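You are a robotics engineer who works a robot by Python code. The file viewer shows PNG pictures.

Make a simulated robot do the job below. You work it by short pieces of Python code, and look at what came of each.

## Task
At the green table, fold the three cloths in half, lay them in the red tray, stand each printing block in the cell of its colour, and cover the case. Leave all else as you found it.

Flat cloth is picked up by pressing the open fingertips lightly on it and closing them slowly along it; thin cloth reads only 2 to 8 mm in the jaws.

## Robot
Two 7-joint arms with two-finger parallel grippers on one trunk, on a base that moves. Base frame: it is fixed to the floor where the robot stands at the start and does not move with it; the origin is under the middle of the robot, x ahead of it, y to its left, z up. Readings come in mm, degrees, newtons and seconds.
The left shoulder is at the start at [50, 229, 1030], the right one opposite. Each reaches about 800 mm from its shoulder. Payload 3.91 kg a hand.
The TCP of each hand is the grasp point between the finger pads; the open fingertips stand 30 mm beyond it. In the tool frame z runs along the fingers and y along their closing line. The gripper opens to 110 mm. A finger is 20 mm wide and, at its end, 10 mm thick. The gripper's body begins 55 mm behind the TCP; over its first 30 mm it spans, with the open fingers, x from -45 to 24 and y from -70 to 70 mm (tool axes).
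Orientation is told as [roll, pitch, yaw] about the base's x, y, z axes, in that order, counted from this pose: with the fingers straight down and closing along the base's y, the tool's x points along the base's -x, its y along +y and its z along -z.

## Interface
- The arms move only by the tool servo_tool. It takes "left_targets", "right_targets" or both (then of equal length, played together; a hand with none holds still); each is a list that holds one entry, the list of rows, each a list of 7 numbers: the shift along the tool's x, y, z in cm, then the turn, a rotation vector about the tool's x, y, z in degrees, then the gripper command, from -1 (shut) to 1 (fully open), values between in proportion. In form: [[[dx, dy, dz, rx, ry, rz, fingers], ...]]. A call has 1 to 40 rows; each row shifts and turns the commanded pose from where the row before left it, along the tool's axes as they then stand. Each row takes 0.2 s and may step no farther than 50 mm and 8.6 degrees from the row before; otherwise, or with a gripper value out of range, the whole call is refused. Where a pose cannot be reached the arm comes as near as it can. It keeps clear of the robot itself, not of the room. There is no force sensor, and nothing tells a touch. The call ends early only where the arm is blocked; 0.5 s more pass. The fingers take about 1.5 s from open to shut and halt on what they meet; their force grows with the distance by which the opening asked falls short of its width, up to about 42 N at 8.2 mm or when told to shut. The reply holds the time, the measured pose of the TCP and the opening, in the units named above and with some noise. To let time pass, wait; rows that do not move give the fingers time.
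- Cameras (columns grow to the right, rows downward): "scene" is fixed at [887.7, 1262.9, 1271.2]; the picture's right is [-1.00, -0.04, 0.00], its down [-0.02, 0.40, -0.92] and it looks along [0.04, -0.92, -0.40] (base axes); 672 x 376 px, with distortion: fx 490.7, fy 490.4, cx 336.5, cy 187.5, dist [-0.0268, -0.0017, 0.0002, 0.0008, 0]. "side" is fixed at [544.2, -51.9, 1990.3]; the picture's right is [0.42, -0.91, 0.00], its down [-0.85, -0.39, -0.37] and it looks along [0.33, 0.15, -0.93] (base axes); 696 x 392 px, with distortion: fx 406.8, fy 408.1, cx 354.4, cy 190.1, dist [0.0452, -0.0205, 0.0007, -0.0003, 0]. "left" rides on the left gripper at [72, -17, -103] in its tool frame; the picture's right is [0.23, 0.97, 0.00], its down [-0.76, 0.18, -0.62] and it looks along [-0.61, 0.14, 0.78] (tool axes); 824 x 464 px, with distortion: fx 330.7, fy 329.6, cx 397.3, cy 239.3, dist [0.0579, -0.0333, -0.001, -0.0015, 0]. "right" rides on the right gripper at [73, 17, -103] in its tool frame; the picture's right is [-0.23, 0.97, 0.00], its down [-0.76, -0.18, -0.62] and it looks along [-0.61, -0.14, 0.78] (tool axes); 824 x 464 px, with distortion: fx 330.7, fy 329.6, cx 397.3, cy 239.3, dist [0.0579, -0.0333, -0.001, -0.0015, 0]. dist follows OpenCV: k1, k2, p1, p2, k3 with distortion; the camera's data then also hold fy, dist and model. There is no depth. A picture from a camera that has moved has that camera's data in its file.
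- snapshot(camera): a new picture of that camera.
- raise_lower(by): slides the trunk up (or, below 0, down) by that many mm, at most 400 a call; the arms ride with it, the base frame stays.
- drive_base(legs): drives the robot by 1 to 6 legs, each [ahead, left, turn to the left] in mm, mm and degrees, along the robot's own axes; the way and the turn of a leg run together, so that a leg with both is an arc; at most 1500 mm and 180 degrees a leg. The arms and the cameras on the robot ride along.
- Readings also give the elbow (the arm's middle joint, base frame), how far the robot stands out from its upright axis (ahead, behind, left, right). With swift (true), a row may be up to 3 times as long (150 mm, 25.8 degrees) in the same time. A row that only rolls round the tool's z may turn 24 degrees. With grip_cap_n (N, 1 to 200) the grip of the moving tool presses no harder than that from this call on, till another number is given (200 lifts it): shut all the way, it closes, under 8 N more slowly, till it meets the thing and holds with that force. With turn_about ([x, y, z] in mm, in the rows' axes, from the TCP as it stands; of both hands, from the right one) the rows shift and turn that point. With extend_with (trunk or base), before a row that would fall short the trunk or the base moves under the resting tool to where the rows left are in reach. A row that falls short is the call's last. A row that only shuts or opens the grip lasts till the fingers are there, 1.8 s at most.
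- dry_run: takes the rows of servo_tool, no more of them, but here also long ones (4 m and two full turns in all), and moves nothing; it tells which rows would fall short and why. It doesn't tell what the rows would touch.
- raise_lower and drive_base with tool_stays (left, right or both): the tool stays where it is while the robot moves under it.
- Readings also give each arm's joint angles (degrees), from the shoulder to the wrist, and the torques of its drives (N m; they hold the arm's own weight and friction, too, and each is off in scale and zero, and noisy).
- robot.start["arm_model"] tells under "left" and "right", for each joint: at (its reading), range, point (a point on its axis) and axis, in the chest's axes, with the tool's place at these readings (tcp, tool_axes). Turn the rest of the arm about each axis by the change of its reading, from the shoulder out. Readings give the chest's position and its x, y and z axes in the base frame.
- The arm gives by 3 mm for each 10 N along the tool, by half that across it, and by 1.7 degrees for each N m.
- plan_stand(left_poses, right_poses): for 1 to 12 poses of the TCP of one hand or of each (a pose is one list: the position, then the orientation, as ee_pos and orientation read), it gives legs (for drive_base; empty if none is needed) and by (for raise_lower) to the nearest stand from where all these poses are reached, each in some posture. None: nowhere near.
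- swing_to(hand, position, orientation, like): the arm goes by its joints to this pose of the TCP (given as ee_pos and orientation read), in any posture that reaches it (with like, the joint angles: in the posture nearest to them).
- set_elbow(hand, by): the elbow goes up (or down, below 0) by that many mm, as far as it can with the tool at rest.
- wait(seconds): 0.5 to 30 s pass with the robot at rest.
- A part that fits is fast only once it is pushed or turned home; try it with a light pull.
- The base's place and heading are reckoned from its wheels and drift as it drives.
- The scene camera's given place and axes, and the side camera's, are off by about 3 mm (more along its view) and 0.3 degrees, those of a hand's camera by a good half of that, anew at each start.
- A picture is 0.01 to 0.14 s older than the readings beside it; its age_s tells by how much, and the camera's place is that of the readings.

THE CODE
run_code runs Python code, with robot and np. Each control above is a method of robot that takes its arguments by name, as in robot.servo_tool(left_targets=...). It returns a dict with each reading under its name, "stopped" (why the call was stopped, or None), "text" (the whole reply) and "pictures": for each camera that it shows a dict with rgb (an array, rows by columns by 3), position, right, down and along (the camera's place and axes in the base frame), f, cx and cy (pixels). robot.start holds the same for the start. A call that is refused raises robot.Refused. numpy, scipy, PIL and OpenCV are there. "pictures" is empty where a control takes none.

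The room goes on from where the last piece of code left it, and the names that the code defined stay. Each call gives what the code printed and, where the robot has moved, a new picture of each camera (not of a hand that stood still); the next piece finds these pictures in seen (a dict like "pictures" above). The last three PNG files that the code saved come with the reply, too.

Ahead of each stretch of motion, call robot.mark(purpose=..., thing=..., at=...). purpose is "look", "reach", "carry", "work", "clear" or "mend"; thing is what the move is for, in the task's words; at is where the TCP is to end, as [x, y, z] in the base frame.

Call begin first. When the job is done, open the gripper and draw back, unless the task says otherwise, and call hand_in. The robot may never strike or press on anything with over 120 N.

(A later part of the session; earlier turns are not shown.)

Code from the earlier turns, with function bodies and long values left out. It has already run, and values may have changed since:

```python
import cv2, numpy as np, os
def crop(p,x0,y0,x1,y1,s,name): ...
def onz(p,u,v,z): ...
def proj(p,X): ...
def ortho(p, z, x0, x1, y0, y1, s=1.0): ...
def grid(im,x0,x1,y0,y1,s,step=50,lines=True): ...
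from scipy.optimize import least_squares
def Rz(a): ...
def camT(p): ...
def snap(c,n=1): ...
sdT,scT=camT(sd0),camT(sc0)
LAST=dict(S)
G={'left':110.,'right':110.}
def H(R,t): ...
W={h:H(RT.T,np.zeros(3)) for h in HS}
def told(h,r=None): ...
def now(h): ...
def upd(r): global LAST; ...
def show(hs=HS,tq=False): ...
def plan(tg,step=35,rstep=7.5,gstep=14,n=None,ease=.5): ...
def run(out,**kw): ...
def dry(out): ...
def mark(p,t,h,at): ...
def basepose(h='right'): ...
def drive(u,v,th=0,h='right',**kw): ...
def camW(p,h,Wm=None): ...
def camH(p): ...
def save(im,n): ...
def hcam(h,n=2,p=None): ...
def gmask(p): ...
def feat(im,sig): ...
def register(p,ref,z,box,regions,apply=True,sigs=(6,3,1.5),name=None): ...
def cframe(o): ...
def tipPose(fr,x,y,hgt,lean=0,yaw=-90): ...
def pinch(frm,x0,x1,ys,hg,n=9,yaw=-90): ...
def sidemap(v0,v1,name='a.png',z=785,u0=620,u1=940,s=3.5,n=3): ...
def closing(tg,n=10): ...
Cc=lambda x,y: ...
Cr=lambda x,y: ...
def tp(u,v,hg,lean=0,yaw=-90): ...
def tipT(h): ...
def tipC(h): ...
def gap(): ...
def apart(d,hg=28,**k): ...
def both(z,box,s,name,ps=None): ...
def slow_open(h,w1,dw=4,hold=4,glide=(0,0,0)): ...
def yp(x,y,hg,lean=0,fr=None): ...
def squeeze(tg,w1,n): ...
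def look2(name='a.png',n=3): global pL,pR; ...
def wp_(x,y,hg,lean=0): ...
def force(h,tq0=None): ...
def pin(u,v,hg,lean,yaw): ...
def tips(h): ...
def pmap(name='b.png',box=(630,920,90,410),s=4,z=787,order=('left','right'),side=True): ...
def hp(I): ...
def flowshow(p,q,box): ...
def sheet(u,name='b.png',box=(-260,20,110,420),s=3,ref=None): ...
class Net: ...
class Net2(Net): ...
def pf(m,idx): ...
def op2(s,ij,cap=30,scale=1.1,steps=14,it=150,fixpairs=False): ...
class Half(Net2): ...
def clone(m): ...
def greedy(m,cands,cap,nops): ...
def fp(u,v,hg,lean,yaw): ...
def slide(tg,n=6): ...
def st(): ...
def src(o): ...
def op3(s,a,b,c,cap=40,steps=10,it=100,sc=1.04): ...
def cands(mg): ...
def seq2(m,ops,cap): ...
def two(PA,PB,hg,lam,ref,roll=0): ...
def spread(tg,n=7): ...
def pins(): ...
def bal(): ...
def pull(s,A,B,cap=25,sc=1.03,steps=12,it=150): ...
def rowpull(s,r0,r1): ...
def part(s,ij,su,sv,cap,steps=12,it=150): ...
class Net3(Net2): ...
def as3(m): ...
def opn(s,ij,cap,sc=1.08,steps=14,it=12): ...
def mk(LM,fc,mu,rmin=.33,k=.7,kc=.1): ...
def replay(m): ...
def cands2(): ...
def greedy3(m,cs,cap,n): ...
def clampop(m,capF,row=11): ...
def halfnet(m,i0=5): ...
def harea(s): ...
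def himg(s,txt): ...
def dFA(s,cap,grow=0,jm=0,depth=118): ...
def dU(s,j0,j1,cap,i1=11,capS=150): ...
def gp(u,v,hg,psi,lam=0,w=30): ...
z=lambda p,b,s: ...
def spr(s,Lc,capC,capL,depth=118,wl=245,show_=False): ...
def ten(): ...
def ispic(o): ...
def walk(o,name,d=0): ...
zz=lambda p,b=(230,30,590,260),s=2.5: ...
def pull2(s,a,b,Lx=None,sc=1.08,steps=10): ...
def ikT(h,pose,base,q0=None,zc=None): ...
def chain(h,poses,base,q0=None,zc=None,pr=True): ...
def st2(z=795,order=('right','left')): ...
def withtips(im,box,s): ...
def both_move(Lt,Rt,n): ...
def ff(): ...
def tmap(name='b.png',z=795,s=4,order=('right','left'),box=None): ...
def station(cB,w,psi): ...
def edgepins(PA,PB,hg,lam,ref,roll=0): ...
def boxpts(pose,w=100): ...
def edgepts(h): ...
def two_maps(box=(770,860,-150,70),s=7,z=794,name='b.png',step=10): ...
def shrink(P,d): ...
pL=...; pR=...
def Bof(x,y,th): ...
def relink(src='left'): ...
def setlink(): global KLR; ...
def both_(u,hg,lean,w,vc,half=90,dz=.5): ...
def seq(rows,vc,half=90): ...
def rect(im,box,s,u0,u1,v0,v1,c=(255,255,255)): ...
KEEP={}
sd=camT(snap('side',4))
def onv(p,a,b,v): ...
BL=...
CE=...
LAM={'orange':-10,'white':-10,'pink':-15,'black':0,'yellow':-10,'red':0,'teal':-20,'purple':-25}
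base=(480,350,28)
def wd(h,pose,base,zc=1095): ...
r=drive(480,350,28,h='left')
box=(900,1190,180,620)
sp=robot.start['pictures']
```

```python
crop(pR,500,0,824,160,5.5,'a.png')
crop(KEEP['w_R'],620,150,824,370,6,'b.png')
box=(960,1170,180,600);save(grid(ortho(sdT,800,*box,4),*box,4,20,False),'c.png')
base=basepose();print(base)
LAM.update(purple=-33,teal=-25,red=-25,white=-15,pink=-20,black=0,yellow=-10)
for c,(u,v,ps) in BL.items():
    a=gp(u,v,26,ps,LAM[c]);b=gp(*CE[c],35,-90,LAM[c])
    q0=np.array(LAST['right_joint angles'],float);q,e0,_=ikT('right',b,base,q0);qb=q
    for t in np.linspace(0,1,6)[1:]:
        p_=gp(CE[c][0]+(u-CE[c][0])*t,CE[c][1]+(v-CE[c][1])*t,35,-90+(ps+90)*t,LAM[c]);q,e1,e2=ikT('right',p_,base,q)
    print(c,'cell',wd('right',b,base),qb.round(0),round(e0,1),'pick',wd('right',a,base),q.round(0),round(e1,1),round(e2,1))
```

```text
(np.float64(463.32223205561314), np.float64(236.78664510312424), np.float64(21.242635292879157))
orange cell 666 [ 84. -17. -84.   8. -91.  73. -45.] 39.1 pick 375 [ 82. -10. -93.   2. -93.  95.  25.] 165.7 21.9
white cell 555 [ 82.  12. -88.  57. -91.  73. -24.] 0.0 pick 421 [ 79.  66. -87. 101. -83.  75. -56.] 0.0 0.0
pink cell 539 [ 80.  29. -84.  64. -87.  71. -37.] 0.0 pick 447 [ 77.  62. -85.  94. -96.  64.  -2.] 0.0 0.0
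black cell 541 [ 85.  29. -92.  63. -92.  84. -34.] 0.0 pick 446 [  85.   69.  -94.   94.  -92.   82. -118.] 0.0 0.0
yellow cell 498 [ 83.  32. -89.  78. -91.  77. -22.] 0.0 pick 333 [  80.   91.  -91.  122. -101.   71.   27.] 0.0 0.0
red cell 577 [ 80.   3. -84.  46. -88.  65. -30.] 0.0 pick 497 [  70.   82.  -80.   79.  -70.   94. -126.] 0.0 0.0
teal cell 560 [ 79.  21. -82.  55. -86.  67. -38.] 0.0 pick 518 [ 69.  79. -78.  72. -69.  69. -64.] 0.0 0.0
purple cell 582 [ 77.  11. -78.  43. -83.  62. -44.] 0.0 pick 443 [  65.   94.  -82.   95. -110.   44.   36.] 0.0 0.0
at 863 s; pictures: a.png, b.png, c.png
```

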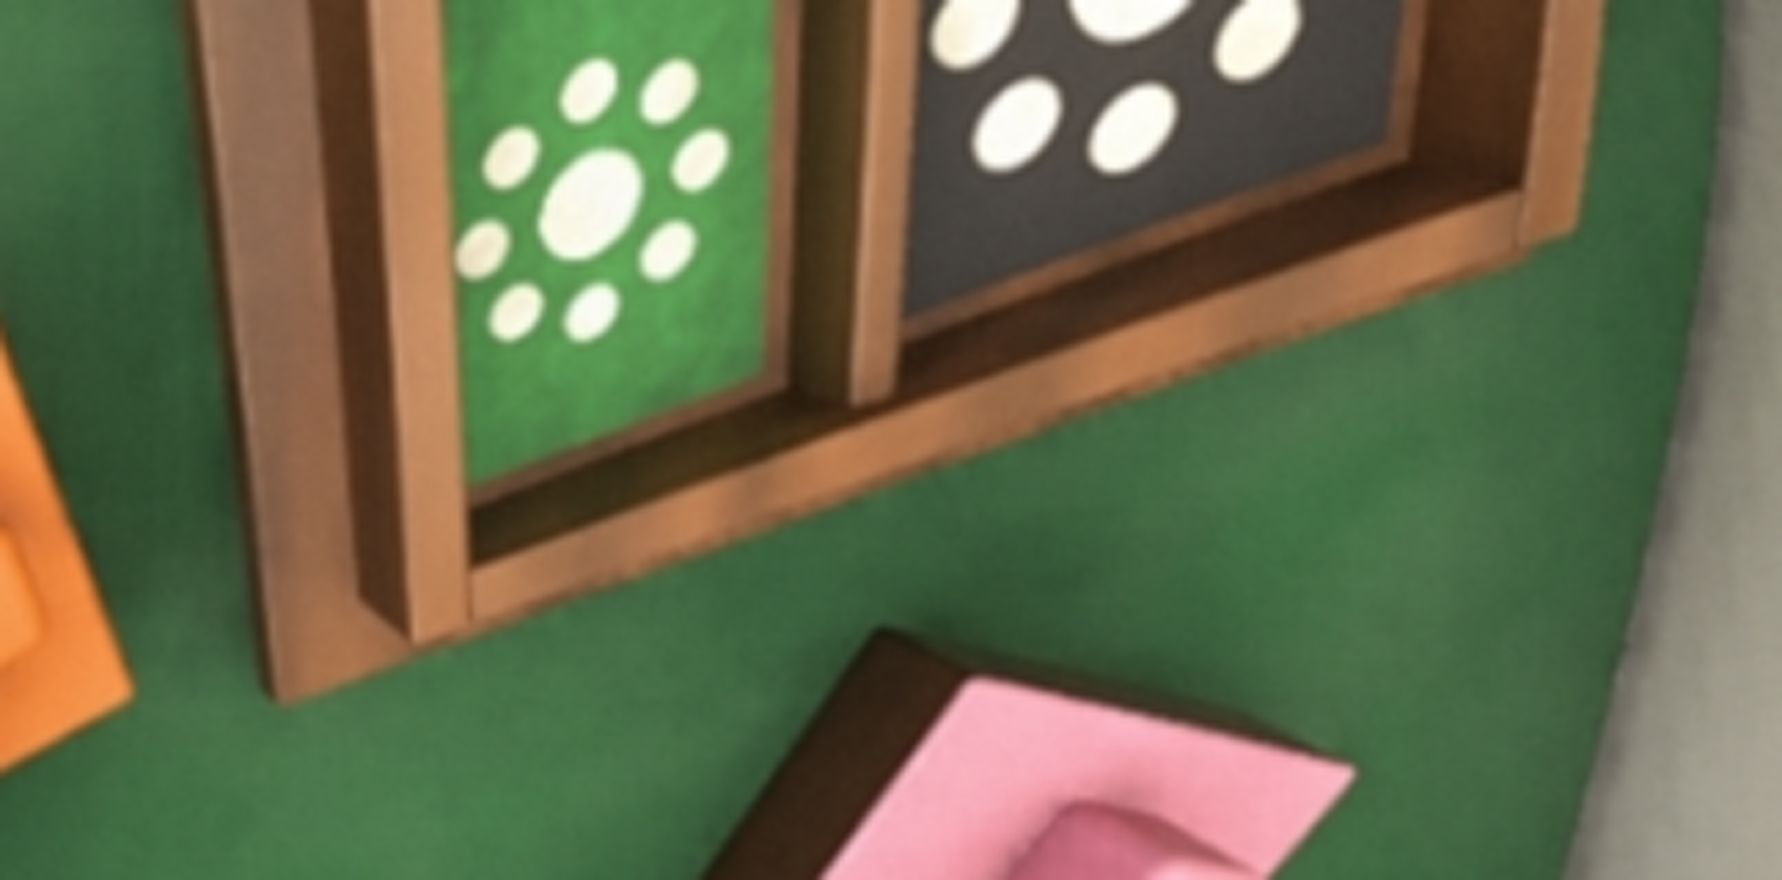

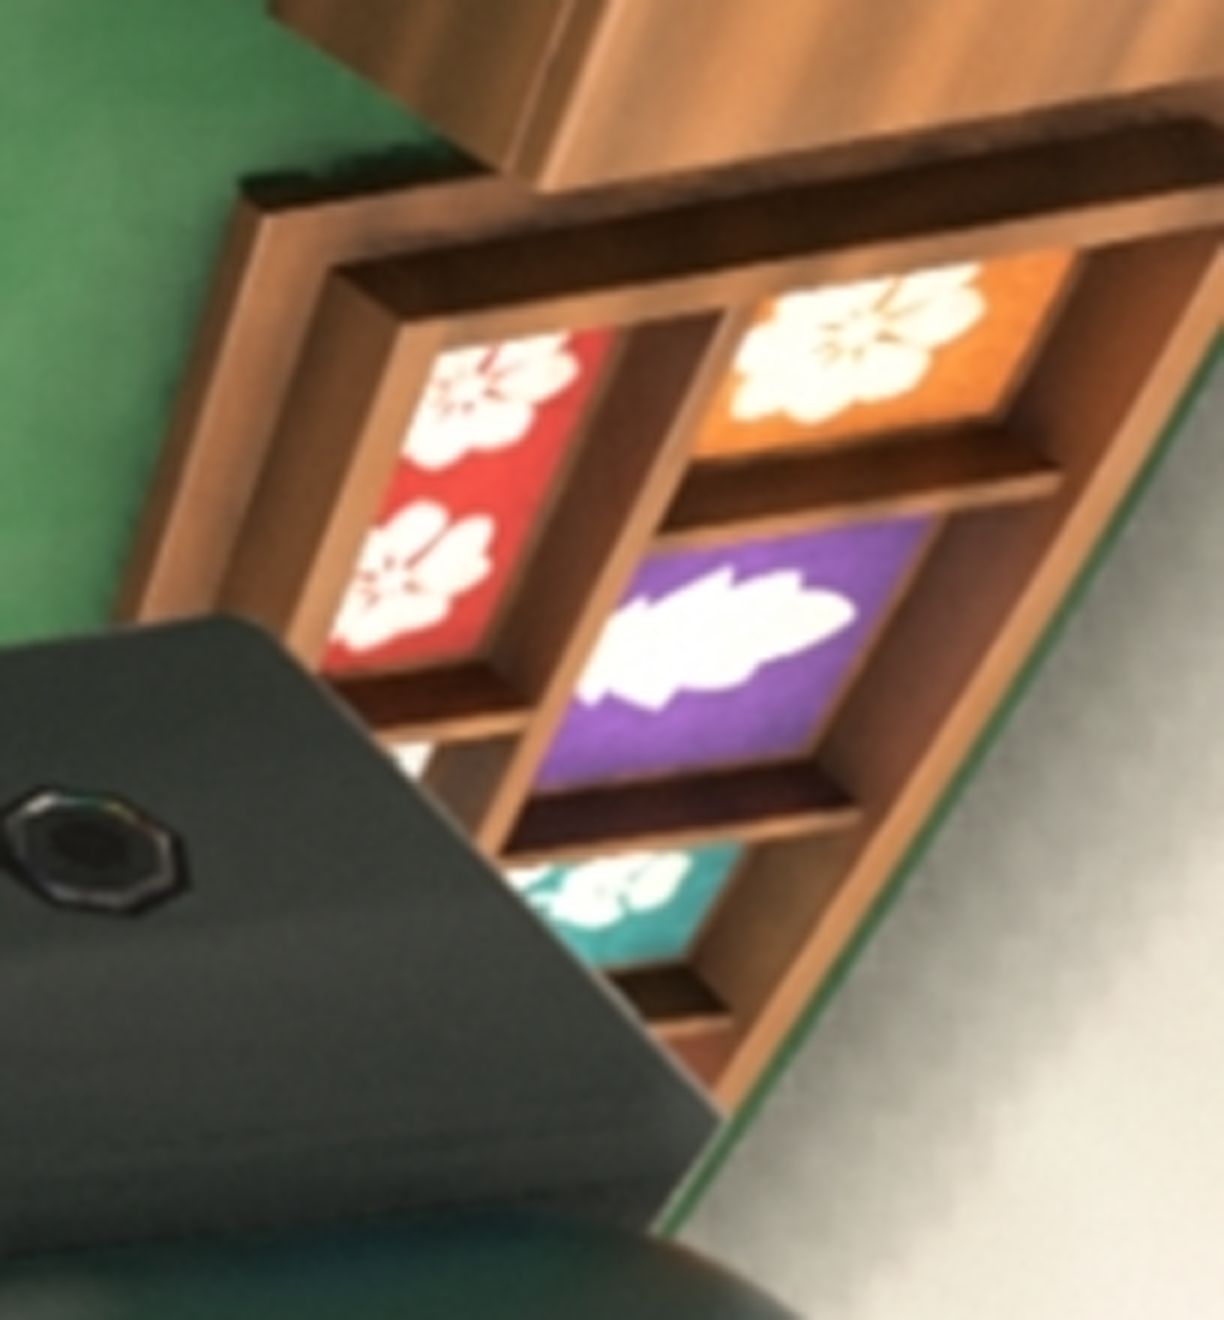

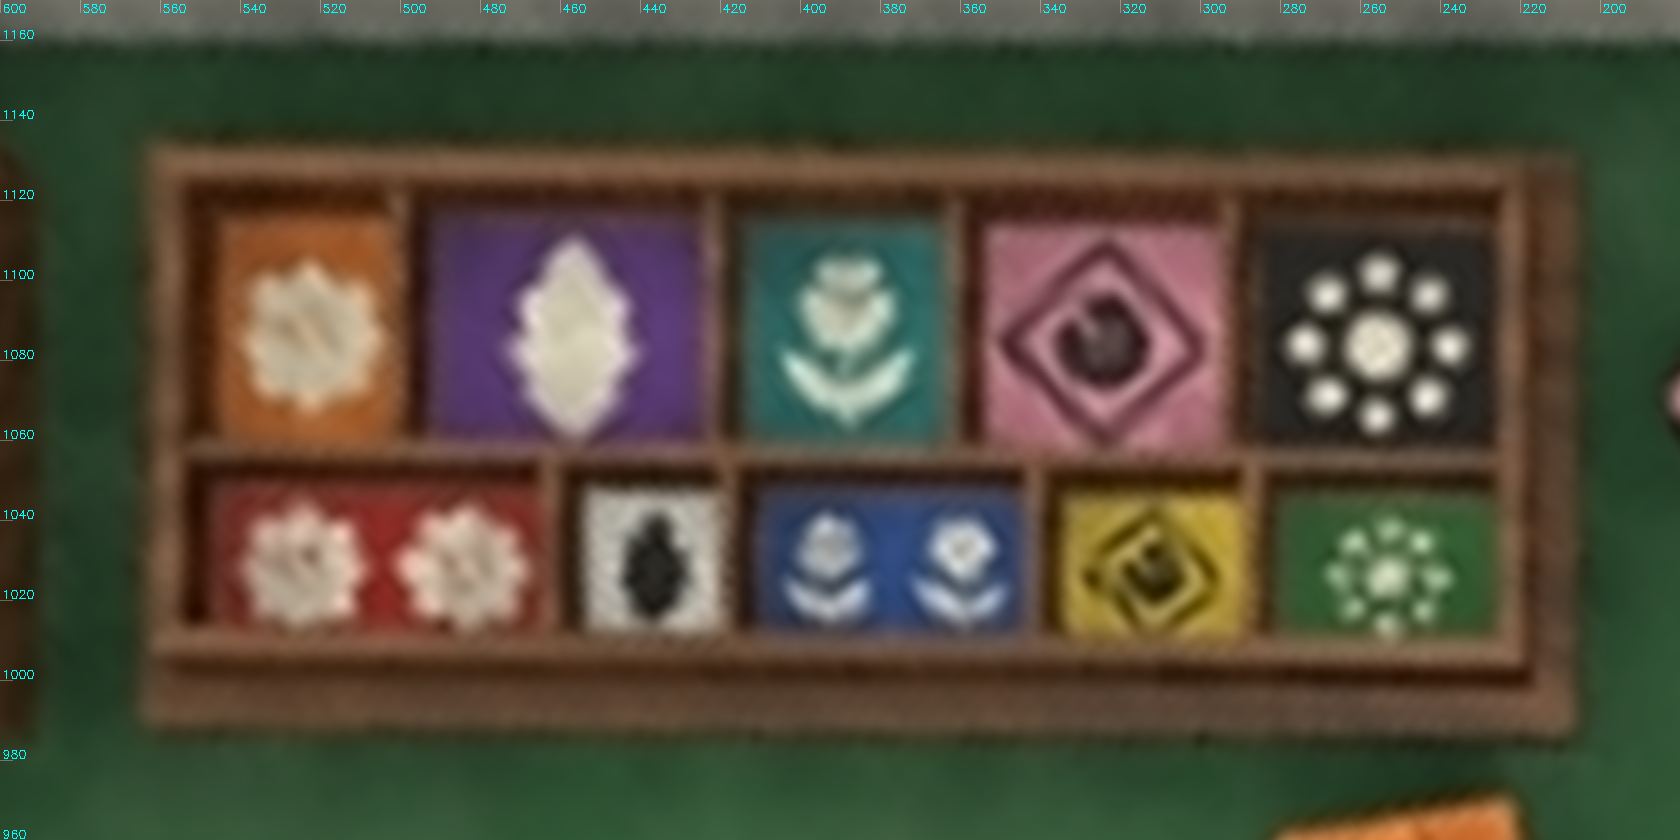

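```python
from scipy.ndimage import gaussian_filter1d,gaussian_filter
def P4(u,v,a,z): return H(Rz(a),np.array([u,v,z],float))
def rectE(x0,x1,y0,y1,z): return [((x0,y0,z),(x0,y1,z)),((x1,y0,z),(x1,y1,z)),((x0,y0,z),(x1,y0,z)),((x0,y1,z),(x1,y1,z))]
def vertE(x0,x1,y0,y1,z0,z1): return [((x,y,z0),(x,y,z1)) for x in(x0,x1) for y in(y0,y1)]
FAR=['black','pink','teal','purple','orange'];NEAR=['green','yellow','blue','white','red']
D=dict(black=60,pink=60,teal=50,purple=70,orange=45,green=55,yellow=44,blue=65,white=36,red=85,dn=38,df=60,g=3,t=4,tw=7,led=10,zp=9,zw=28,zd=24,hb=20,hh=24,hw=14,fr=.6)
def cells(d):
    IU=d['dn']+d['df']+4*d['g']+d['t'];IV=sum(d[c] for c in FAR)+10*d['g']+4*d['t'];o={}
    for row,x,dp in((NEAR,-IU/2+d['g']+d['dn']/2,d['dn']),(FAR,IU/2-d['g']-d['df']/2,d['df'])):
        y=-IV/2
        for c in row: o[c]=(x,y+d['g']+d[c]/2,dp,d[c]);y+=d[c]+2*d['g']+d['t']
    return o,IU/2,IV/2
def caseM(d):
    o,a,b=cells(d);tw,g,t,zp,zw,zd=d['tw'],d['g'],d['t'],d['zp'],d['zw'],d['zd'];A,B=a+tw,b+tw;A2,B2=A+d['led'],B+d['led']
    E=rectE(-A2,A2,-B2,B2,zp)+rectE(-A2,A2,-B2,B2,0)+rectE(-A,A,-B,B,zp)+rectE(-A,A,-B,B,zw)+rectE(-a,a,-b,b,zw)
    Bx=[((-A2,-B2,0),(A2,B2,zp)),((-A,-B,0),(-a,B,zw)),((a,-B,0),(A,B,zw)),((-A,-B,0),(A,-b,zw)),((-A,b,0),(A,B,zw))]
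    xd=-a+d['dn']+2*g;Bx.append(((xd,-b,0),(xd+t,b,zd)))
    for c,(x,y,dx,dy) in o.items():
        x0,x1,y0,y1=x-dx/2,x+dx/2,y-dy/2,y+dy/2;E+=rectE(x0,x1,y0,y1,zp+.2)+rectE(x0-g,x1+g,y0-g,y1+g,zp)
        T=rectE(x0-g,x1+g,y0-g,y1+g,zd);E.append(T[1] if c in NEAR else T[0])
        if c not in('green','black'):E.append(T[2])
        if c not in('red','orange'):E.append(T[3]);Bx.append(((x0-g,y1+g,0),(x1+g,y1+g+t,zd)))
    return np.array(E,float),np.array(Bx,float)
def blockM(c,d):   # block frame: y along the handle, origin at the middle of its underside
    a=(d['df'] if c in FAR else d['dn'])/2;b=d[c]/2;hl=d.get('hl_'+c,d['fr']*d[c])/2
    E=rectE(-a,a,-b,b,d['hb'])+rectE(-a,a,-b,b,0)+vertE(-a,a,-b,b,0,d['hb'])
    return np.array(E,float),np.array([((-a,-b,0),(a,b,d['hb'])),((-d['hw']/2-1,-hl-1,0),(d['hw']/2+1,hl+1,d['hb']+d['hh']+1))],float)
def gripB(w): return np.array([((-12,w/2-1,-70),(12,w/2+20,14)),((-12,-w/2-20,-70),(12,-w/2+1,14)),((-12,w/2-1,-70),(12,w/2+12,31)),((-12,-w/2-12,-70),(12,-w/2+1,31)),((-46,-56,-140),(26,56,-54))],float)
def xf(M,X): return X@M[:3,:3].T+M[:3,3]
def hidden(X,o,occ):
    hid=np.zeros(len(X),bool)
    for M,Bx in occ:
        Mi=np.linalg.inv(M);x=xf(Mi,X);dv=xf(Mi,o[None])-x;dv=np.where(np.abs(dv)<1e-9,1e-9,dv)
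        for lo,hi in Bx:
            t0=(lo+.15-x)/dv;t1=(hi-.15-x)/dv;tn=np.minimum(t0,t1).max(1);tf=np.maximum(t0,t1).min(1);hid|=(tf>np.maximum(tn,0))&(tn<1)
    return hid
def samples(p,M,E,Bx,occ,ds=2.,end=1.5):
    idx=[];ts=[]
    for i,(A,B) in enumerate(E):
        L=np.linalg.norm(B-A);n=max(2,int(L/ds));idx+=[i]*n;ts+=list(np.linspace(end/L,1-end/L,n))
    idx=np.array(idx);ts=np.array(ts)[:,None];X=xf(M,E[idx,0]*(1-ts)+E[idx,1]*ts);uv=proj(p,X);h,w=p['rgb'].shape[:2]
    ok=(uv[:,0]>3)&(uv[:,0]<w-4)&(uv[:,1]>3)&(uv[:,1]<h-4)&~hidden(X,np.array(p['position']),[(M,Bx)]+occ)
    tg=proj(p,X+.5*((E[idx,1]-E[idx,0])/np.linalg.norm(E[idx,1]-E[idx,0],axis=1)[:,None])@M[:3,:3].T)-uv;tg/=np.linalg.norm(tg,axis=1)[:,None]+1e-9
    return idx[ok],ts[ok],uv[ok],tg[ok]
def edges(p,uv,tg,R,thr=4.):
    if '_f' not in p or p.get('_id')!=id(p['rgb']): p['_f']=np.sqrt(p['rgb'].astype(np.float32)/255)*255;p['_id']=id(p['rgb'])
    nr=np.stack([-tg[:,1],tg[:,0]],1);s=np.arange(-R-2,R+2.01,.25);pr=0
    for k in(-1,0,1):
        q=(uv[:,None]+s[None,:,None]*nr[:,None]+k*tg[:,None]).astype(np.float32);pr=pr+cv2.remap(p['rgb'].astype(np.float32),q[...,0],q[...,1],cv2.INTER_CUBIC)/3
    g=np.linalg.norm(gaussian_filter1d(pr,2.5,axis=1,order=1),axis=2)*4
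    lm=np.zeros_like(g,bool);lm[:,1:-1]=(g[:,1:-1]>=g[:,:-2])&(g[:,1:-1]>g[:,2:]);sc_=np.where(lm&(np.abs(s)<=R)&(g>thr),np.sqrt(g)*np.exp(-.5*(s/(R*.6))**2),0);j=sc_.argmax(1);ok=sc_.max(1)>0;j=np.clip(j,1,len(s)-2);r=np.arange(len(j))
    a,b,c=g[r,j-1],g[r,j],g[r,j+1];off=s[j]+.25*.5*(a-c)/np.where(np.abs(a-2*b+c)<1e-6,-1,a-2*b+c)
    return ok,uv+off[:,None]*nr,nr,np.minimum(b/20,1)**.5
def efit(f,x0,Rs=(6,4,2.5,1.5),sig=None):
    """f(x)-> list of (picture,pose,E,Bx,occluders)"""
    x=np.array(x0,float)
    for R in Rs:
        ms=[]
        for p,M,E,Bx,occ in f(x):
            idx,ts,uv,tg=samples(p,M,E,Bx,occ)
            if len(idx)==0: ms.append(None);continue
            ok,e,nr,wt=edges(p,uv,tg,R);ms.append((idx[ok],ts[ok],e[ok],nr[ok],wt[ok],len(ok)))
        def res(x):
            out=[np.einsum('ij,ij->i',proj(p,xf(M,E[m[0],0]*(1-m[1])+E[m[0],1]*m[1]))-m[2],m[3])*m[4] for (p,M,E,Bx,occ),m in zip(f(x),ms) if m is not None and len(m[0])]
            return np.concatenate(out+([(x-np.array(x0))/np.array(sig)] if sig is not None else []))
        s=least_squares(res,x,loss='cauchy',f_scale=max(.4,R/4),diff_step=None,jac=lambda x:np.stack([(res(x+e)-res(x-e))/.04 for e in np.eye(len(x))*.02],1),max_nfev=25);x=s.x
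    try: sd=np.sqrt(np.diag(np.linalg.inv(s.jac.T@s.jac)))*.6
    except Exception: sd=x*np.nan
    return x,dict(n=sum(len(m[0]) for m in ms if m),of=sum(m[5] for m in ms if m),med=round(float(np.median(np.abs(s.fun))),2),sd=sd.round(2).tolist())
def overlay(items,box=None,s=4,col=((0,255,255),(255,255,0),(255,0,255))):
    p=items[0][0];U=[samples(p,M,E,Bx,occ,ds=1.5)[2] for _,M,E,Bx,occ in items]
    if box is None: a=np.vstack(U);box=(max(0,int(a[:,0].min())-15),max(0,int(a[:,1].min())-15),min(p['rgb'].shape[1],int(a[:,0].max())+15),min(p['rgb'].shape[0],int(a[:,1].max())+15))
    s=min(s,1900/(box[2]-box[0]));im=cv2.resize(p['rgb'][box[1]:box[3],box[0]:box[2]],None,fx=s,fy=s,interpolation=cv2.INTER_CUBIC)
    for k,uv in enumerate(U):
        for q in (uv-box[:2]+.5)*s-.5: cv2.circle(im,(int(round(q[0])),int(round(q[1]))),1,col[k%len(col)],-1)
    return im
def stackv(ims):
    w=max(i.shape[1] for i in ims);return np.vstack([np.pad(i,((0,4),(0,w-i.shape[1]),(0,0))) for i in ims])
def stackh(ims):
    w=max(i.shape[0] for i in ims);return np.hstack([np.pad(i,((0,w-i.shape[0]),(0,4),(0,0))) for i in ims])
ZT=785.5
def hview(h,n=3):
    p=camW(hcam(h,n),h);p['tool']=now(h);p['occ']=[(now(h),gripB(LAST[h+'_width']))];return p
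def occof(p,h):
    Ti=p['_T'] if '_T' in p else camH(p)@np.linalg.inv(CT[h]);return [(Ti,gripB(p['w']))]
CT={h:np.linalg.inv(told(h))@camH(q) for h,q in(('left',pL),('right',pR))}
for k,p in KEEP.items(): p['occ']=occof(p,p['h'])
E,Bx=caseM(D)
ims=[overlay([(KEEP[k],P4(1061.5,388,0,ZT),E,Bx,KEEP[k]['occ'])],s=4) for k in('o_R','w_R')]+[overlay([(sdT,P4(1063,387,-.3,ZT),E,Bx,[])],s=7)]
save(stackv([ims[0],stackh(ims[1:])]),'a.png')
```

```text
at 863 s; pictures: a.png
```

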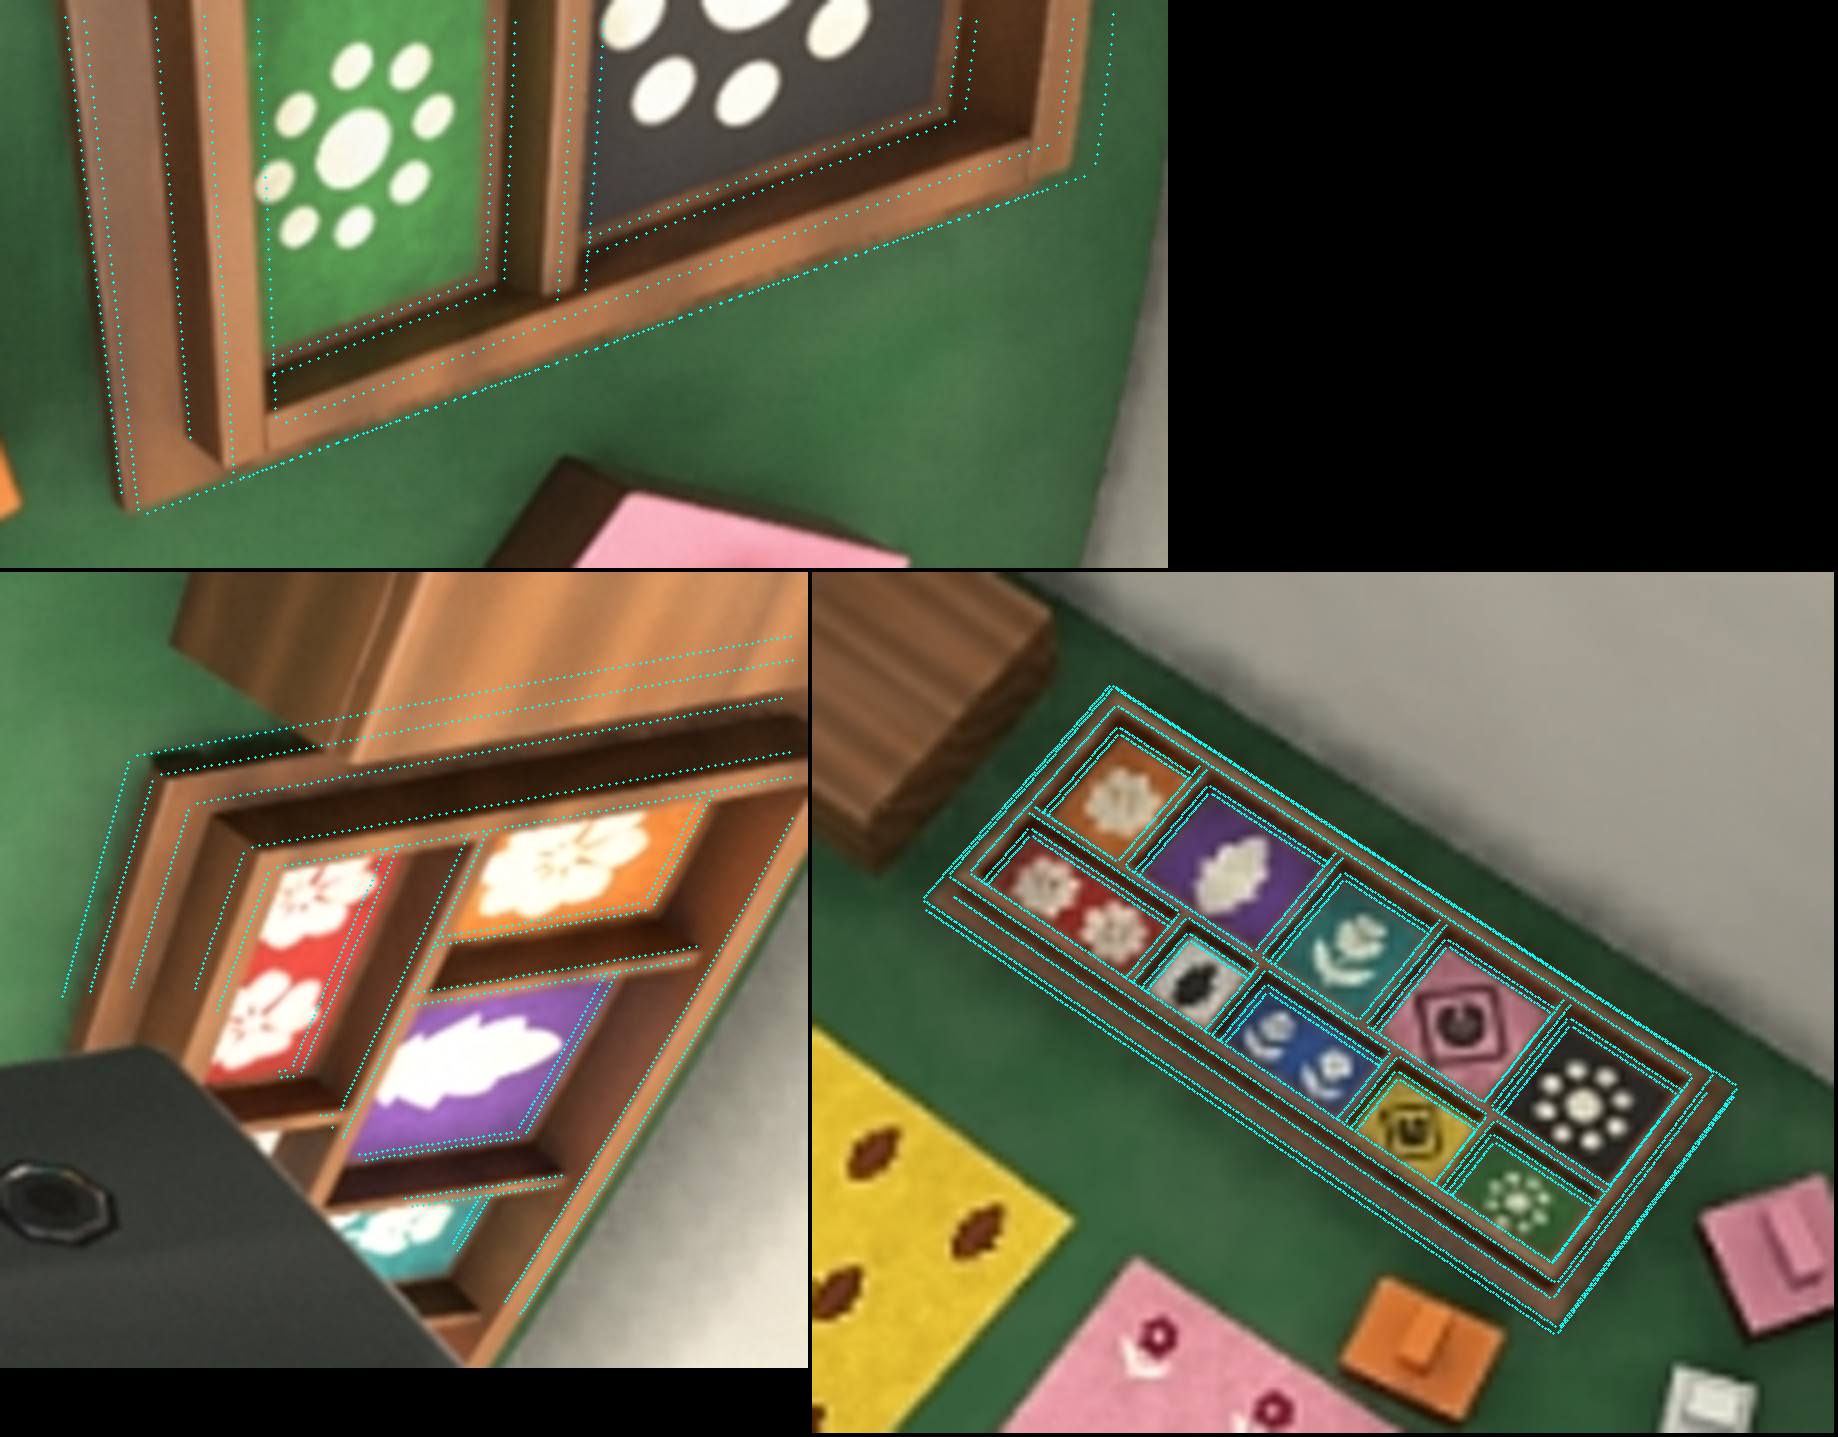

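```python
covocc=(P4(1058,780,0,ZT),np.array([((-76,-188,0),(76,188,58))],float))
orocc=(P4(938,248,-80,ZT),blockM('orange',D)[1])
VW=[(KEEP['o_R'],(1059.5,389.5,0),KEEP['o_R']['occ']),(KEEP['w_R'],(1067,386,0),KEEP['w_R']['occ']+[covocc]),(KEEP['t_L'],(1061,388,0),KEEP['t_L']['occ']+[orocc]),(sd,(1063,387,-.3),[])]
DK=['black','pink','teal','purple','orange','green','yellow','blue','white','dn','df','g','t','tw','led','zp','zw','zd']
def dd(x,keys,n0):
    d=dict(D);d.update(zip(keys,x[n0:]));d['red']=sum(d[c] for c in FAR)-sum(d[c] for c in NEAR[:4]);return d
def f(x):
    E,Bx=caseM(dd(x,DK,12));return [(p,P4(*x[3*i:3*i+3],ZT),E,Bx,oc) for i,(p,_,oc) in enumerate(VW)]
x0=np.r_[np.ravel([v[1] for v in VW])]
x1,inf=efit(lambda x:f(np.r_[x,[D[k] for k in DK]]),x0,Rs=(3,2),sig=[6,6,.7]*4);print(x1.round(1),inf)
x,inf=efit(f,np.r_[x1,[D[k] for k in DK]],Rs=(2.5,2,1.5,1.5),sig=[6,6,.7]*4+[3]*len(DK));print(x[:12].round(1),{k:round(v,1) for k,v in dd(x,DK,12).items()},inf)
it=f(x);ims=[overlay([i],s=s) for i,s in zip(it,(4,4,4,6))];save(stackv([stackh([ims[0],ims[2]]),stackh([ims[1],ims[3]])]),'a.png');xc=x
```

```text
[1060.3  389.3   -0.2 1066.8  386.1    0.3 1059.5  389.3   -0.  1063.2  387.7   -0.4] {'n': 5544, 'of': 5843, 'med': 0.5, 'sd': [0.16, 0.05, 0.06, 0.12, 0.09, 0.06, 0.32, 0.08, 0.13, 0.08, 0.11, 0.04]}
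[1058.9  387.3   -0.1 1063.5  388.5   -0.2 1058.9  386.9   -0.1 1062.3  386.6   -0.4] {'black': np.float64(57.7), 'pink': np.float64(60.3), 'teal': np.float64(49.6), 'purple': np.float64(68.7), 'orange': np.float64(44.4), 'green': np.float64(54.5), 'yellow': np.float64(43.6), 'blue': np.float64(65.4), 'white': np.float64(34.8), 'red': np.float64(82.5), 'dn': np.float64(38.1), 'df': np.float64(58.4), 'g': np.float64(2.5), 't': np.float64(4.7), 'tw': np.float64(7.0), 'led': np.float64(9.9), 'zp': np.float64(10.7), 'zw': np.float64(27.8), 'zd': np.float64(23.9), 'hb': 20, 'hh': 24, 'hw': 14, 'fr': 0.6} {'n': 5366, 'of': 5688, 'med': 0.22, 'sd': [0.19, 0.14, 0.06, 0.25, 0.25, 0.05, 0.44, 0.14, 0.14, 0.12, 0.13, 0.04, 0.34, 0.42, 0.44, 0.27, 0.2, 0.21, 0.41, 0.61, 0.6, 0.15, 0.21, 0.08, 0.08, 0.06, 0.08, 0.22, 0.21, 0.23]}
at 863 s; pictures: a.png
```

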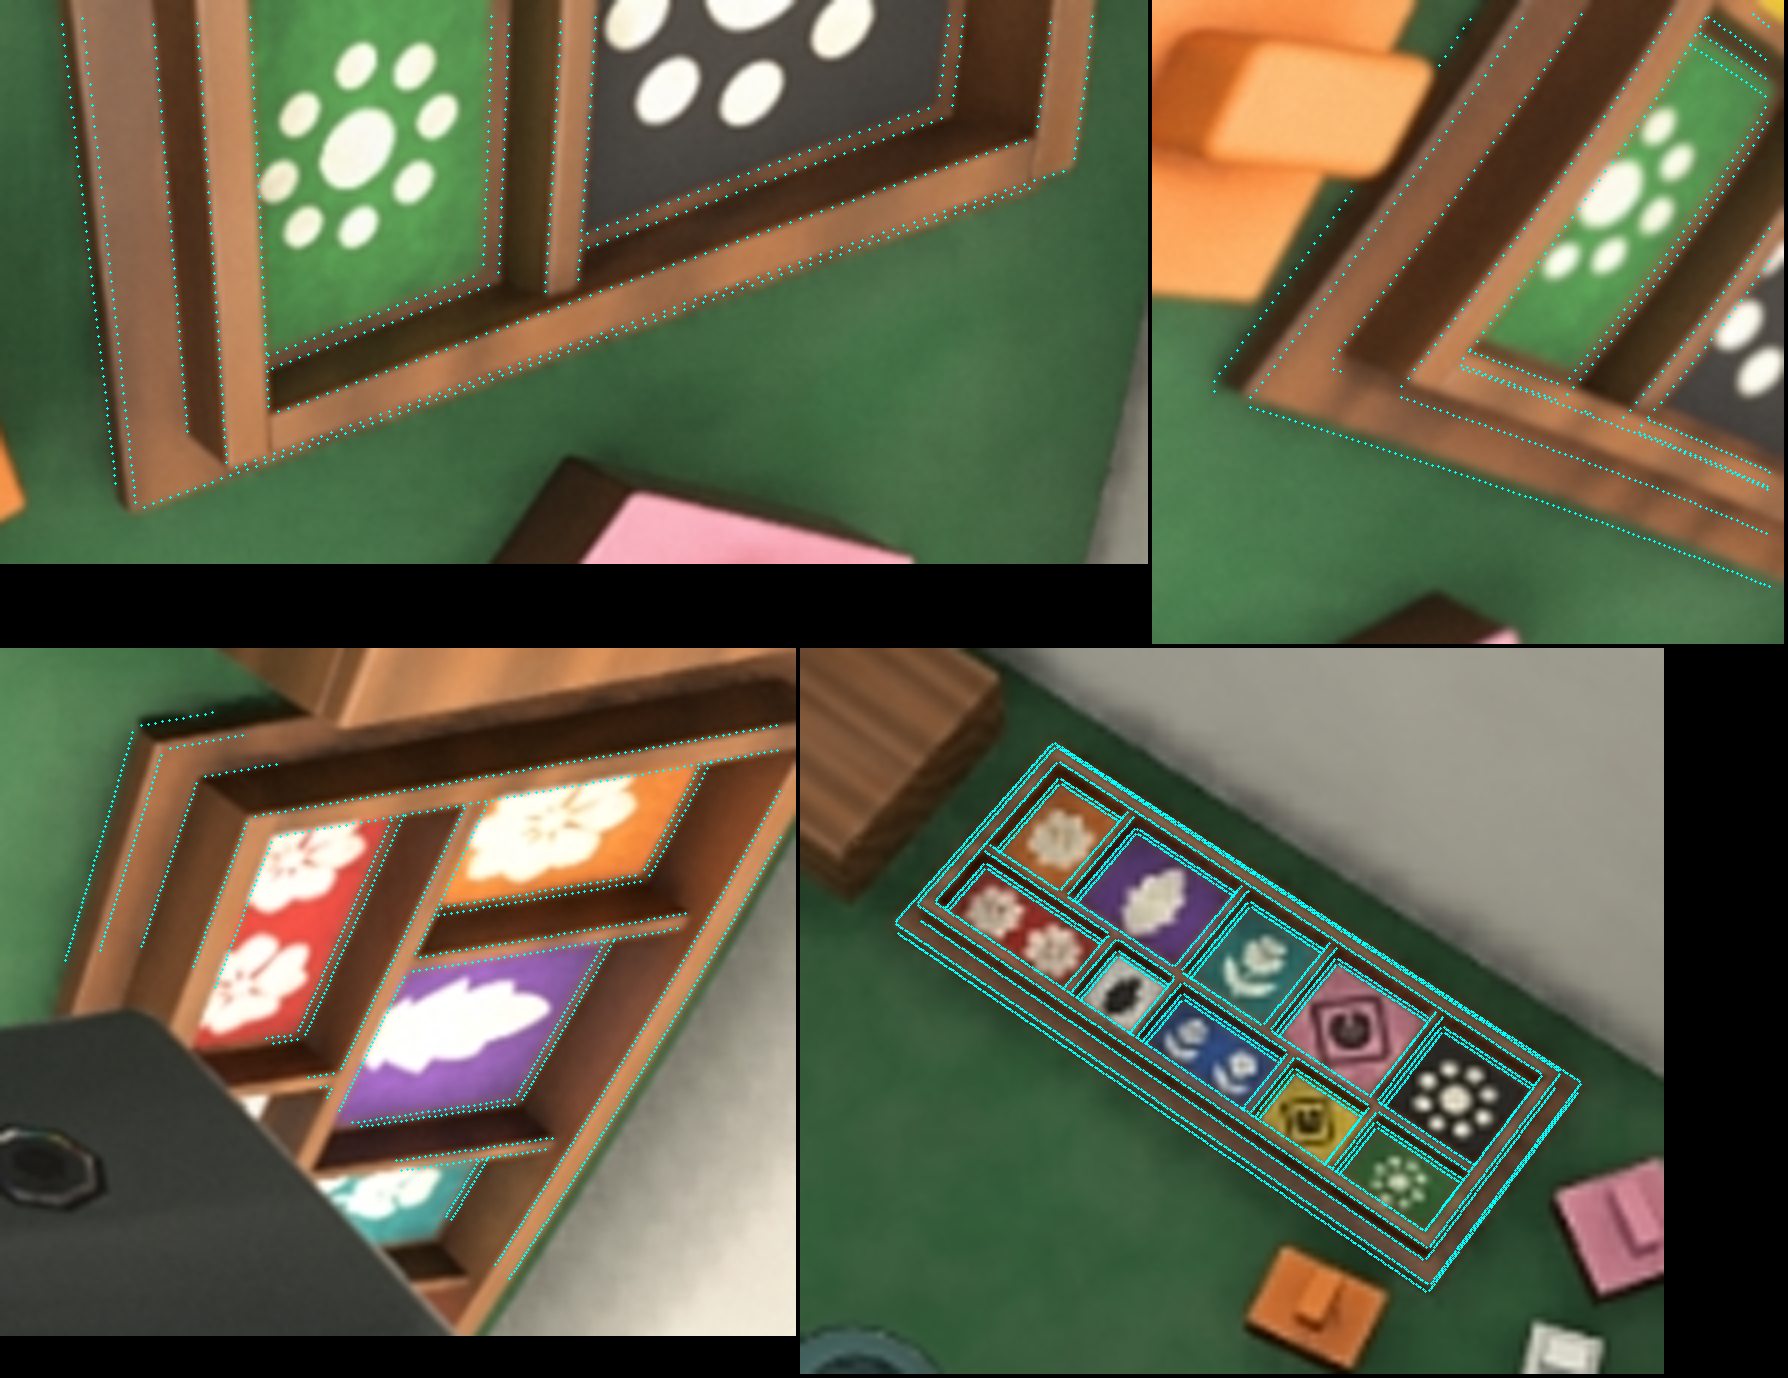

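```python
D=dd(xc,DK,12);D={k:float(v) for k,v in D.items()}
BD={c:dict(a=(60 if c in FAR else 38),b={'black':59,'pink':60,'teal':50,'purple':69,'orange':45,'green':55,'yellow':44,'blue':65,'white':35,'red':83}[c],hb=20,hh=24,hw=14) for c in FAR+NEAR}
def blockM(c,d=None,low=True):
    d=d or BD[c];a=d['a']/2;b=d['b']/2;hl=d.get('hl',.6*d['b'])/2
    E=rectE(-a,a,-b,b,d['hb'])
    if low:E+=rectE(-a,a,-b,b,0)+vertE(-a,a,-b,b,0,d['hb'])
    return np.array(E,float),np.array([((-a,-b,0),(a,b,d['hb'])),((-d['hw']/2-1,-hl-1,0),(d['hw']/2+1,hl+1,d['hb']+d['hh']+1))],float)
BP={'orange':(941,247,10-90),'white':(987,128,20),'pink':(1075,141,55-90),'black':(1034,27,75),'yellow':(948,-1,27-90),'red':(971,-93,53),'teal':(1094,-68,-18),'purple':(1099,-161,-93),'green':(944,829,12),'blue':(945,729,1)}
views={'orange':['o_R','t_L'],'white':['o_R','t_L'],'pink':['o_R','t_L'],'black':['t_L'],'yellow':['t_L','t_R'],'red':['t_R'],'teal':['t_R'],'purple':['t_R'],'green':['w_L'],'blue':['w_L','w_R']}
ims=[];BV={}
for c in BP:
    ps=[sdT]+[KEEP[k] for k in views[c]];n=len(ps)
    def f(x):
        d=dict(BD[c]);d.update(a=x[-3],b=x[-2],hb=x[-1]);E,Bx=blockM(c,d);return [(p,P4(*x[3*i:3*i+3],ZT),E,Bx,p.get('occ',[])) for i,p in enumerate(ps)]
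    d0=[BD[c][k] for k in('a','b','hb')];xs=[]
    for i,p in enumerate(ps):
        xi,_=efit(lambda x:[f(np.r_[list(x)*n,d0])[i]],BP[c] if i==0 else xs[0],Rs=(2,1.5) if i==0 else (8,5,3,2),sig=[8,8,8]);xs.append(xi)
    x,inf=efit(f,np.r_[np.ravel(xs),d0],Rs=(2.5,2,1.5),sig=[8]*(3*n)+[3]*3);print(c,x[:-3].reshape(-1,3).round(1).tolist(),x[-3:].round(1),inf['n'],inf['of'],inf['med']);BV[c]=x
    ims.append(overlay([f(x)[1]],s=2.6))
save(stackv([stackh(ims[:5]),stackh(ims[5:])]),'a.png')
```

```text
orange [[940.9, 247.5, -79.9], [937.3, 247.1, -80.3], [938.1, 249.6, -80.3]] [60.2 46.1 20. ] 403 414 0.1
white [[987.5, 127.5, 20.0], [985.4, 126.6, 20.9], [986.2, 129.7, 20.7]] [40.2 36.6 19.7] 358 369 0.11
pink [[1074.2, 140.8, -34.4], [1073.1, 140.4, -34.3], [1073.7, 143.7, -33.9]] [60.7 60.4 20.2] 566 581 0.11
black [[1035.4, 28.5, 75.6], [1034.3, 29.6, 75.6]] [59.3 62.5 19.9] 400 403 0.15
yellow [[948.3, -2.9, -65.1], [946.1, 1.5, -65.2], [947.1, -0.2, -65.5]] [37.2 46.7 19.9] 311 339 0.17
red [[971.6, -93.4, 54.2], [970.7, -92.1, 53.8]] [40.  84.5 20.3] 374 374 0.16
teal [[1093.9, -68.0, -17.4], [1093.6, -65.4, -17.2]] [59.5 51.8 20.3] 283 285 0.08
purple [[1098.3, -162.4, -95.5], [1099.0, -160.5, -94.1]] [60.  69.  20.4] 382 383 0.14
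green [[940.2, 830.2, 13.4], [939.6, 831.0, 13.0]] [40.2 53.3 18.8] 215 284 0.15
blue [[942.4, 724.9, 1.8], [942.4, 725.8, 2.4], [941.9, 726.2, 2.3]] [39.8 66.8 19.9] 370 379 0.14
at 863 s; pictures: a.png
```

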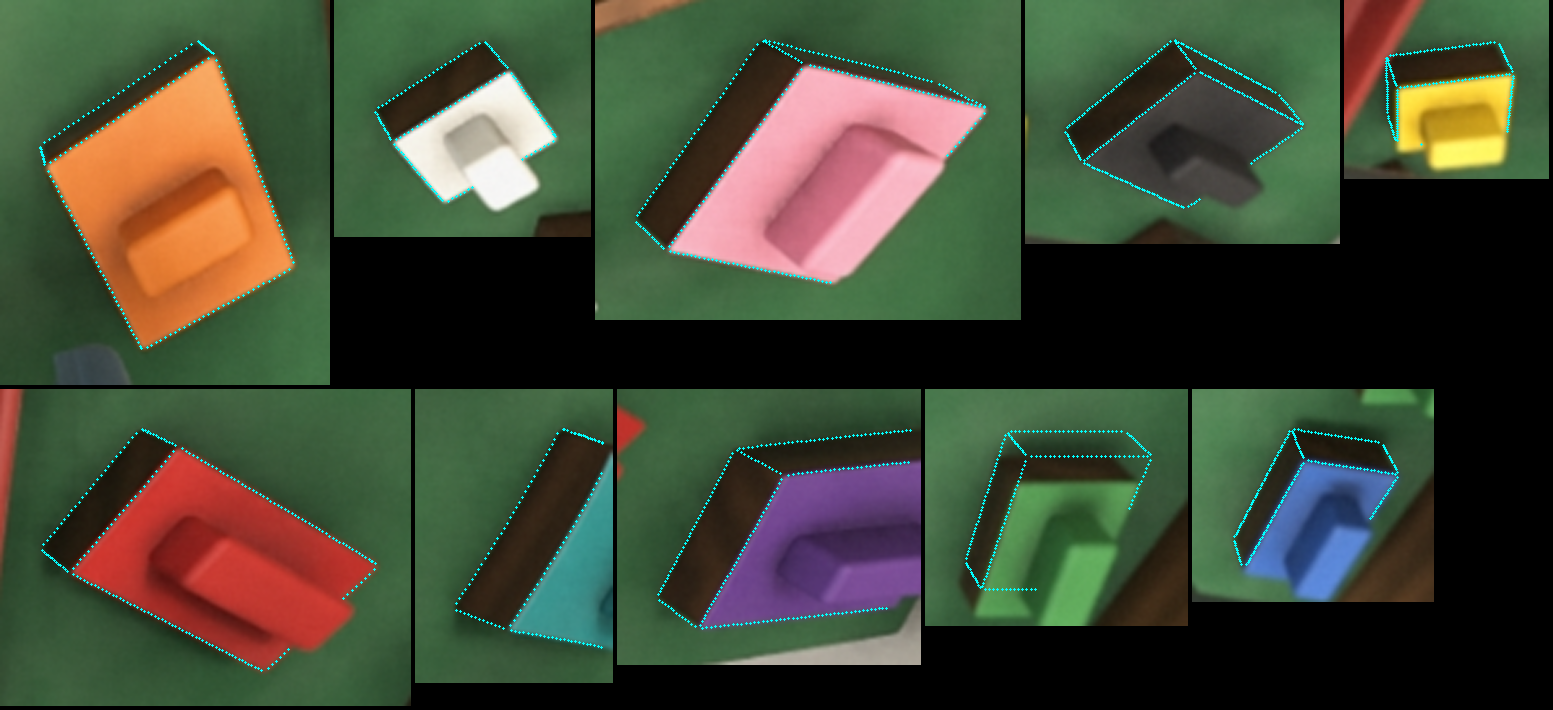

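```python
for c,b in dict(black=60,pink=60,teal=50.5,purple=70,orange=45.5,green=55,yellow=45,blue=65.5,white=36,red=84.5).items(): BD[c].update(a=60 if c in FAR else 40,b=b)
for c in BP:
    if c!='green': BP[c]=tuple(BV[c][:3])
BP['green']=(941,820,13)
W['right']=H(np.eye(3),np.array([2.3,.5,0]))@W['right'];relink('right')
CASE=np.array([1061.8,387.3,-.2]);PLACED={}
PSI={c:BL[c][2] for c in BL}
def psi_of(c,ang): p=ang-90;return p+180*round((PSI[c]-p)/180)
def bgrip(c,P,hg,w):
    ps=psi_of(c,P[2]);lam=LAM[c];s=-8*np.tan(np.radians(lam));a=np.radians(ps+180)
    return gp(P[0]+s*np.cos(a),P[1]+s*np.sin(a),hg,ps,lam,w)
def others(c): return [(PLACED[k] if k in PLACED else P4(*BP[k],ZT),blockM(k)[1]) for k in BP if k!=c]
def seeblock(h,c,name='a.png',Rs=(10,6,3,2,1.5)):
    p=hview(h);oc=p['occ']+others(c);E,Bx=blockM(c)
    f=lambda x:[(p,P4(*x[:3],ZT+x[3]),E,Bx,oc)]
    x,inf=efit(f,np.r_[BP[c],0],Rs=Rs,sig=[10,10,8,.7]);print(c,'seen',x.round(2),'was',np.round(BP[c],1),inf);save(overlay(f(x),s=5),name);KEEP['b_'+c]=p;return x
def grip(h,w,**kw):
    r=upd(robot.servo_tool(**{h+'_targets':[[[0,0,0,0,0,0,float(w/55-1)]]]},**kw));G[h]=w;return r
c='white';tg=bgrip(c,BP[c],62,32)
mark('reach','white printing block','right',bgrip(c,BP[c],25,32)[0])
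pl=plan({'right':[bgrip(c,np.array(BP[c])+[-12,16,-3],84,32),tg]},step=32);r=dry(pl)
if 'every row' in r['text']:
    run(pl);show(['right']);xb=seeblock('right',c)
```

```text
7 rows: every row is in reach
right T [989.  122.6 879.6] rpy [  0.1  14.9 -70.1] lag [-0.4  0.4  1.1] w 31.5 q [ 79.6  66.4 -84.  102.4 -82.8  78.5 -54.2] elb [ 826. -164. 1078.] 
t 865.9 chest [ 465.7  237.3 1101.8]
white seen [983.5 128.1  19.1   0. ] was [987.5 127.5  20. ] {'n': 12, 'of': 92, 'med': 0.13, 'sd': [0.86, 2.05, 5.16, 0.42]}
at 866 s; pictures: scene, right, side, a.png
```

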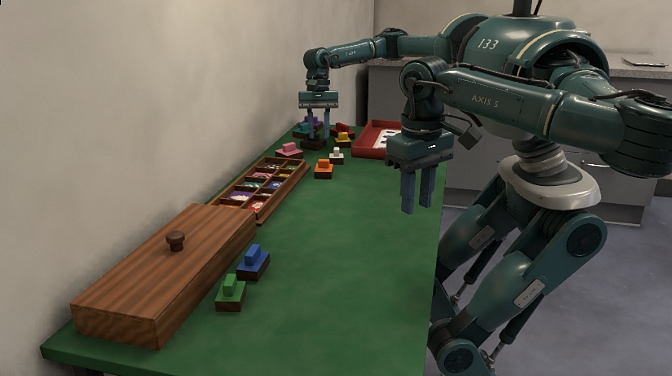

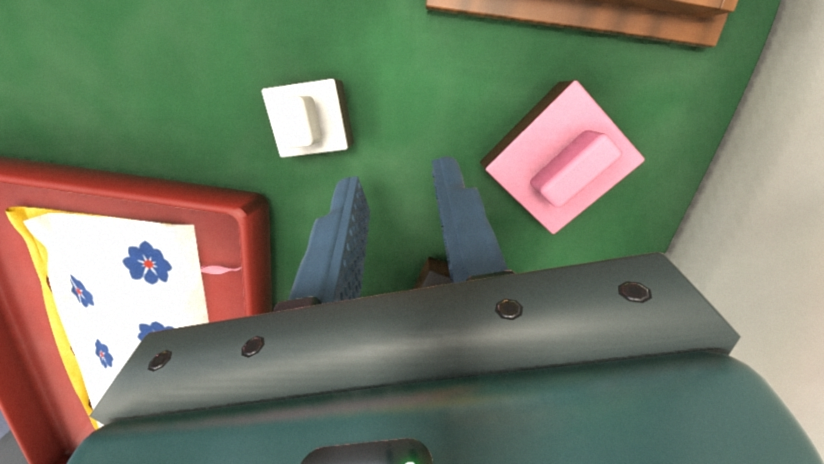

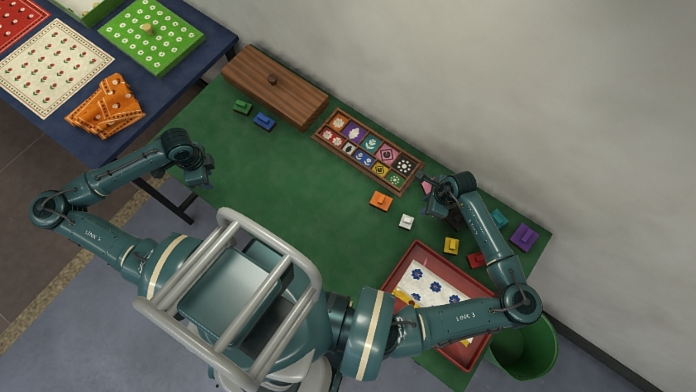

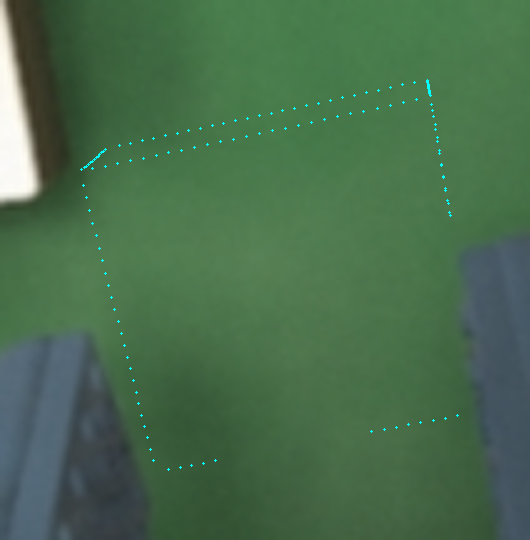

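```python
sd2=camT(snap('side',4));sc2=camT(snap('scene',4))
box=(880,1170,-220,330);a=ortho(sd,805,*box,2.5);b=ortho(sd2,805,*box,2.5);save(np.vstack([grid(a,*box,2.5,50,False),grid(b,*box,2.5,50,False)]),'b.png')
p=KEEP['b_white'];q=np.array([onz(p,a_,b_,ZT+20) for a_,b_ in((262,89),(335,79),(348,149),(279,157))]);print(q.round(1),q.mean(0))
e=q[1]-q[0];BP['white']=(*q.mean(0)[:2],np.degrees(np.arctan2(e[1],e[0])))
xb=seeblock('right','white','a.png',Rs=(5,3,2,1.5))
xp=seeblock('right','pink','c.png',Rs=(5,3,2,1.5))
```

```text
[[907.4 159.6 805.5]
 [945.9 169.6 805.5]
 [954.7 135.1 805.5]
 [915.3 125.  805.5]] [930.8 147.3 805.5]
white seen [930.6 147.5  14.9   0.3] was [930.8 147.3  14.5] {'n': 110, 'of': 115, 'med': 0.09, 'sd': [0.13, 0.06, 0.19, 0.38]}
pink seen [1074.6  142.6  -34.1    0.2] was [1074.2  140.8  -34.4] {'n': 160, 'of': 163, 'med': 0.06, 'sd': [0.08, 0.04, 0.1, 0.18]}
at 866 s; pictures: b.png, a.png, c.png
```

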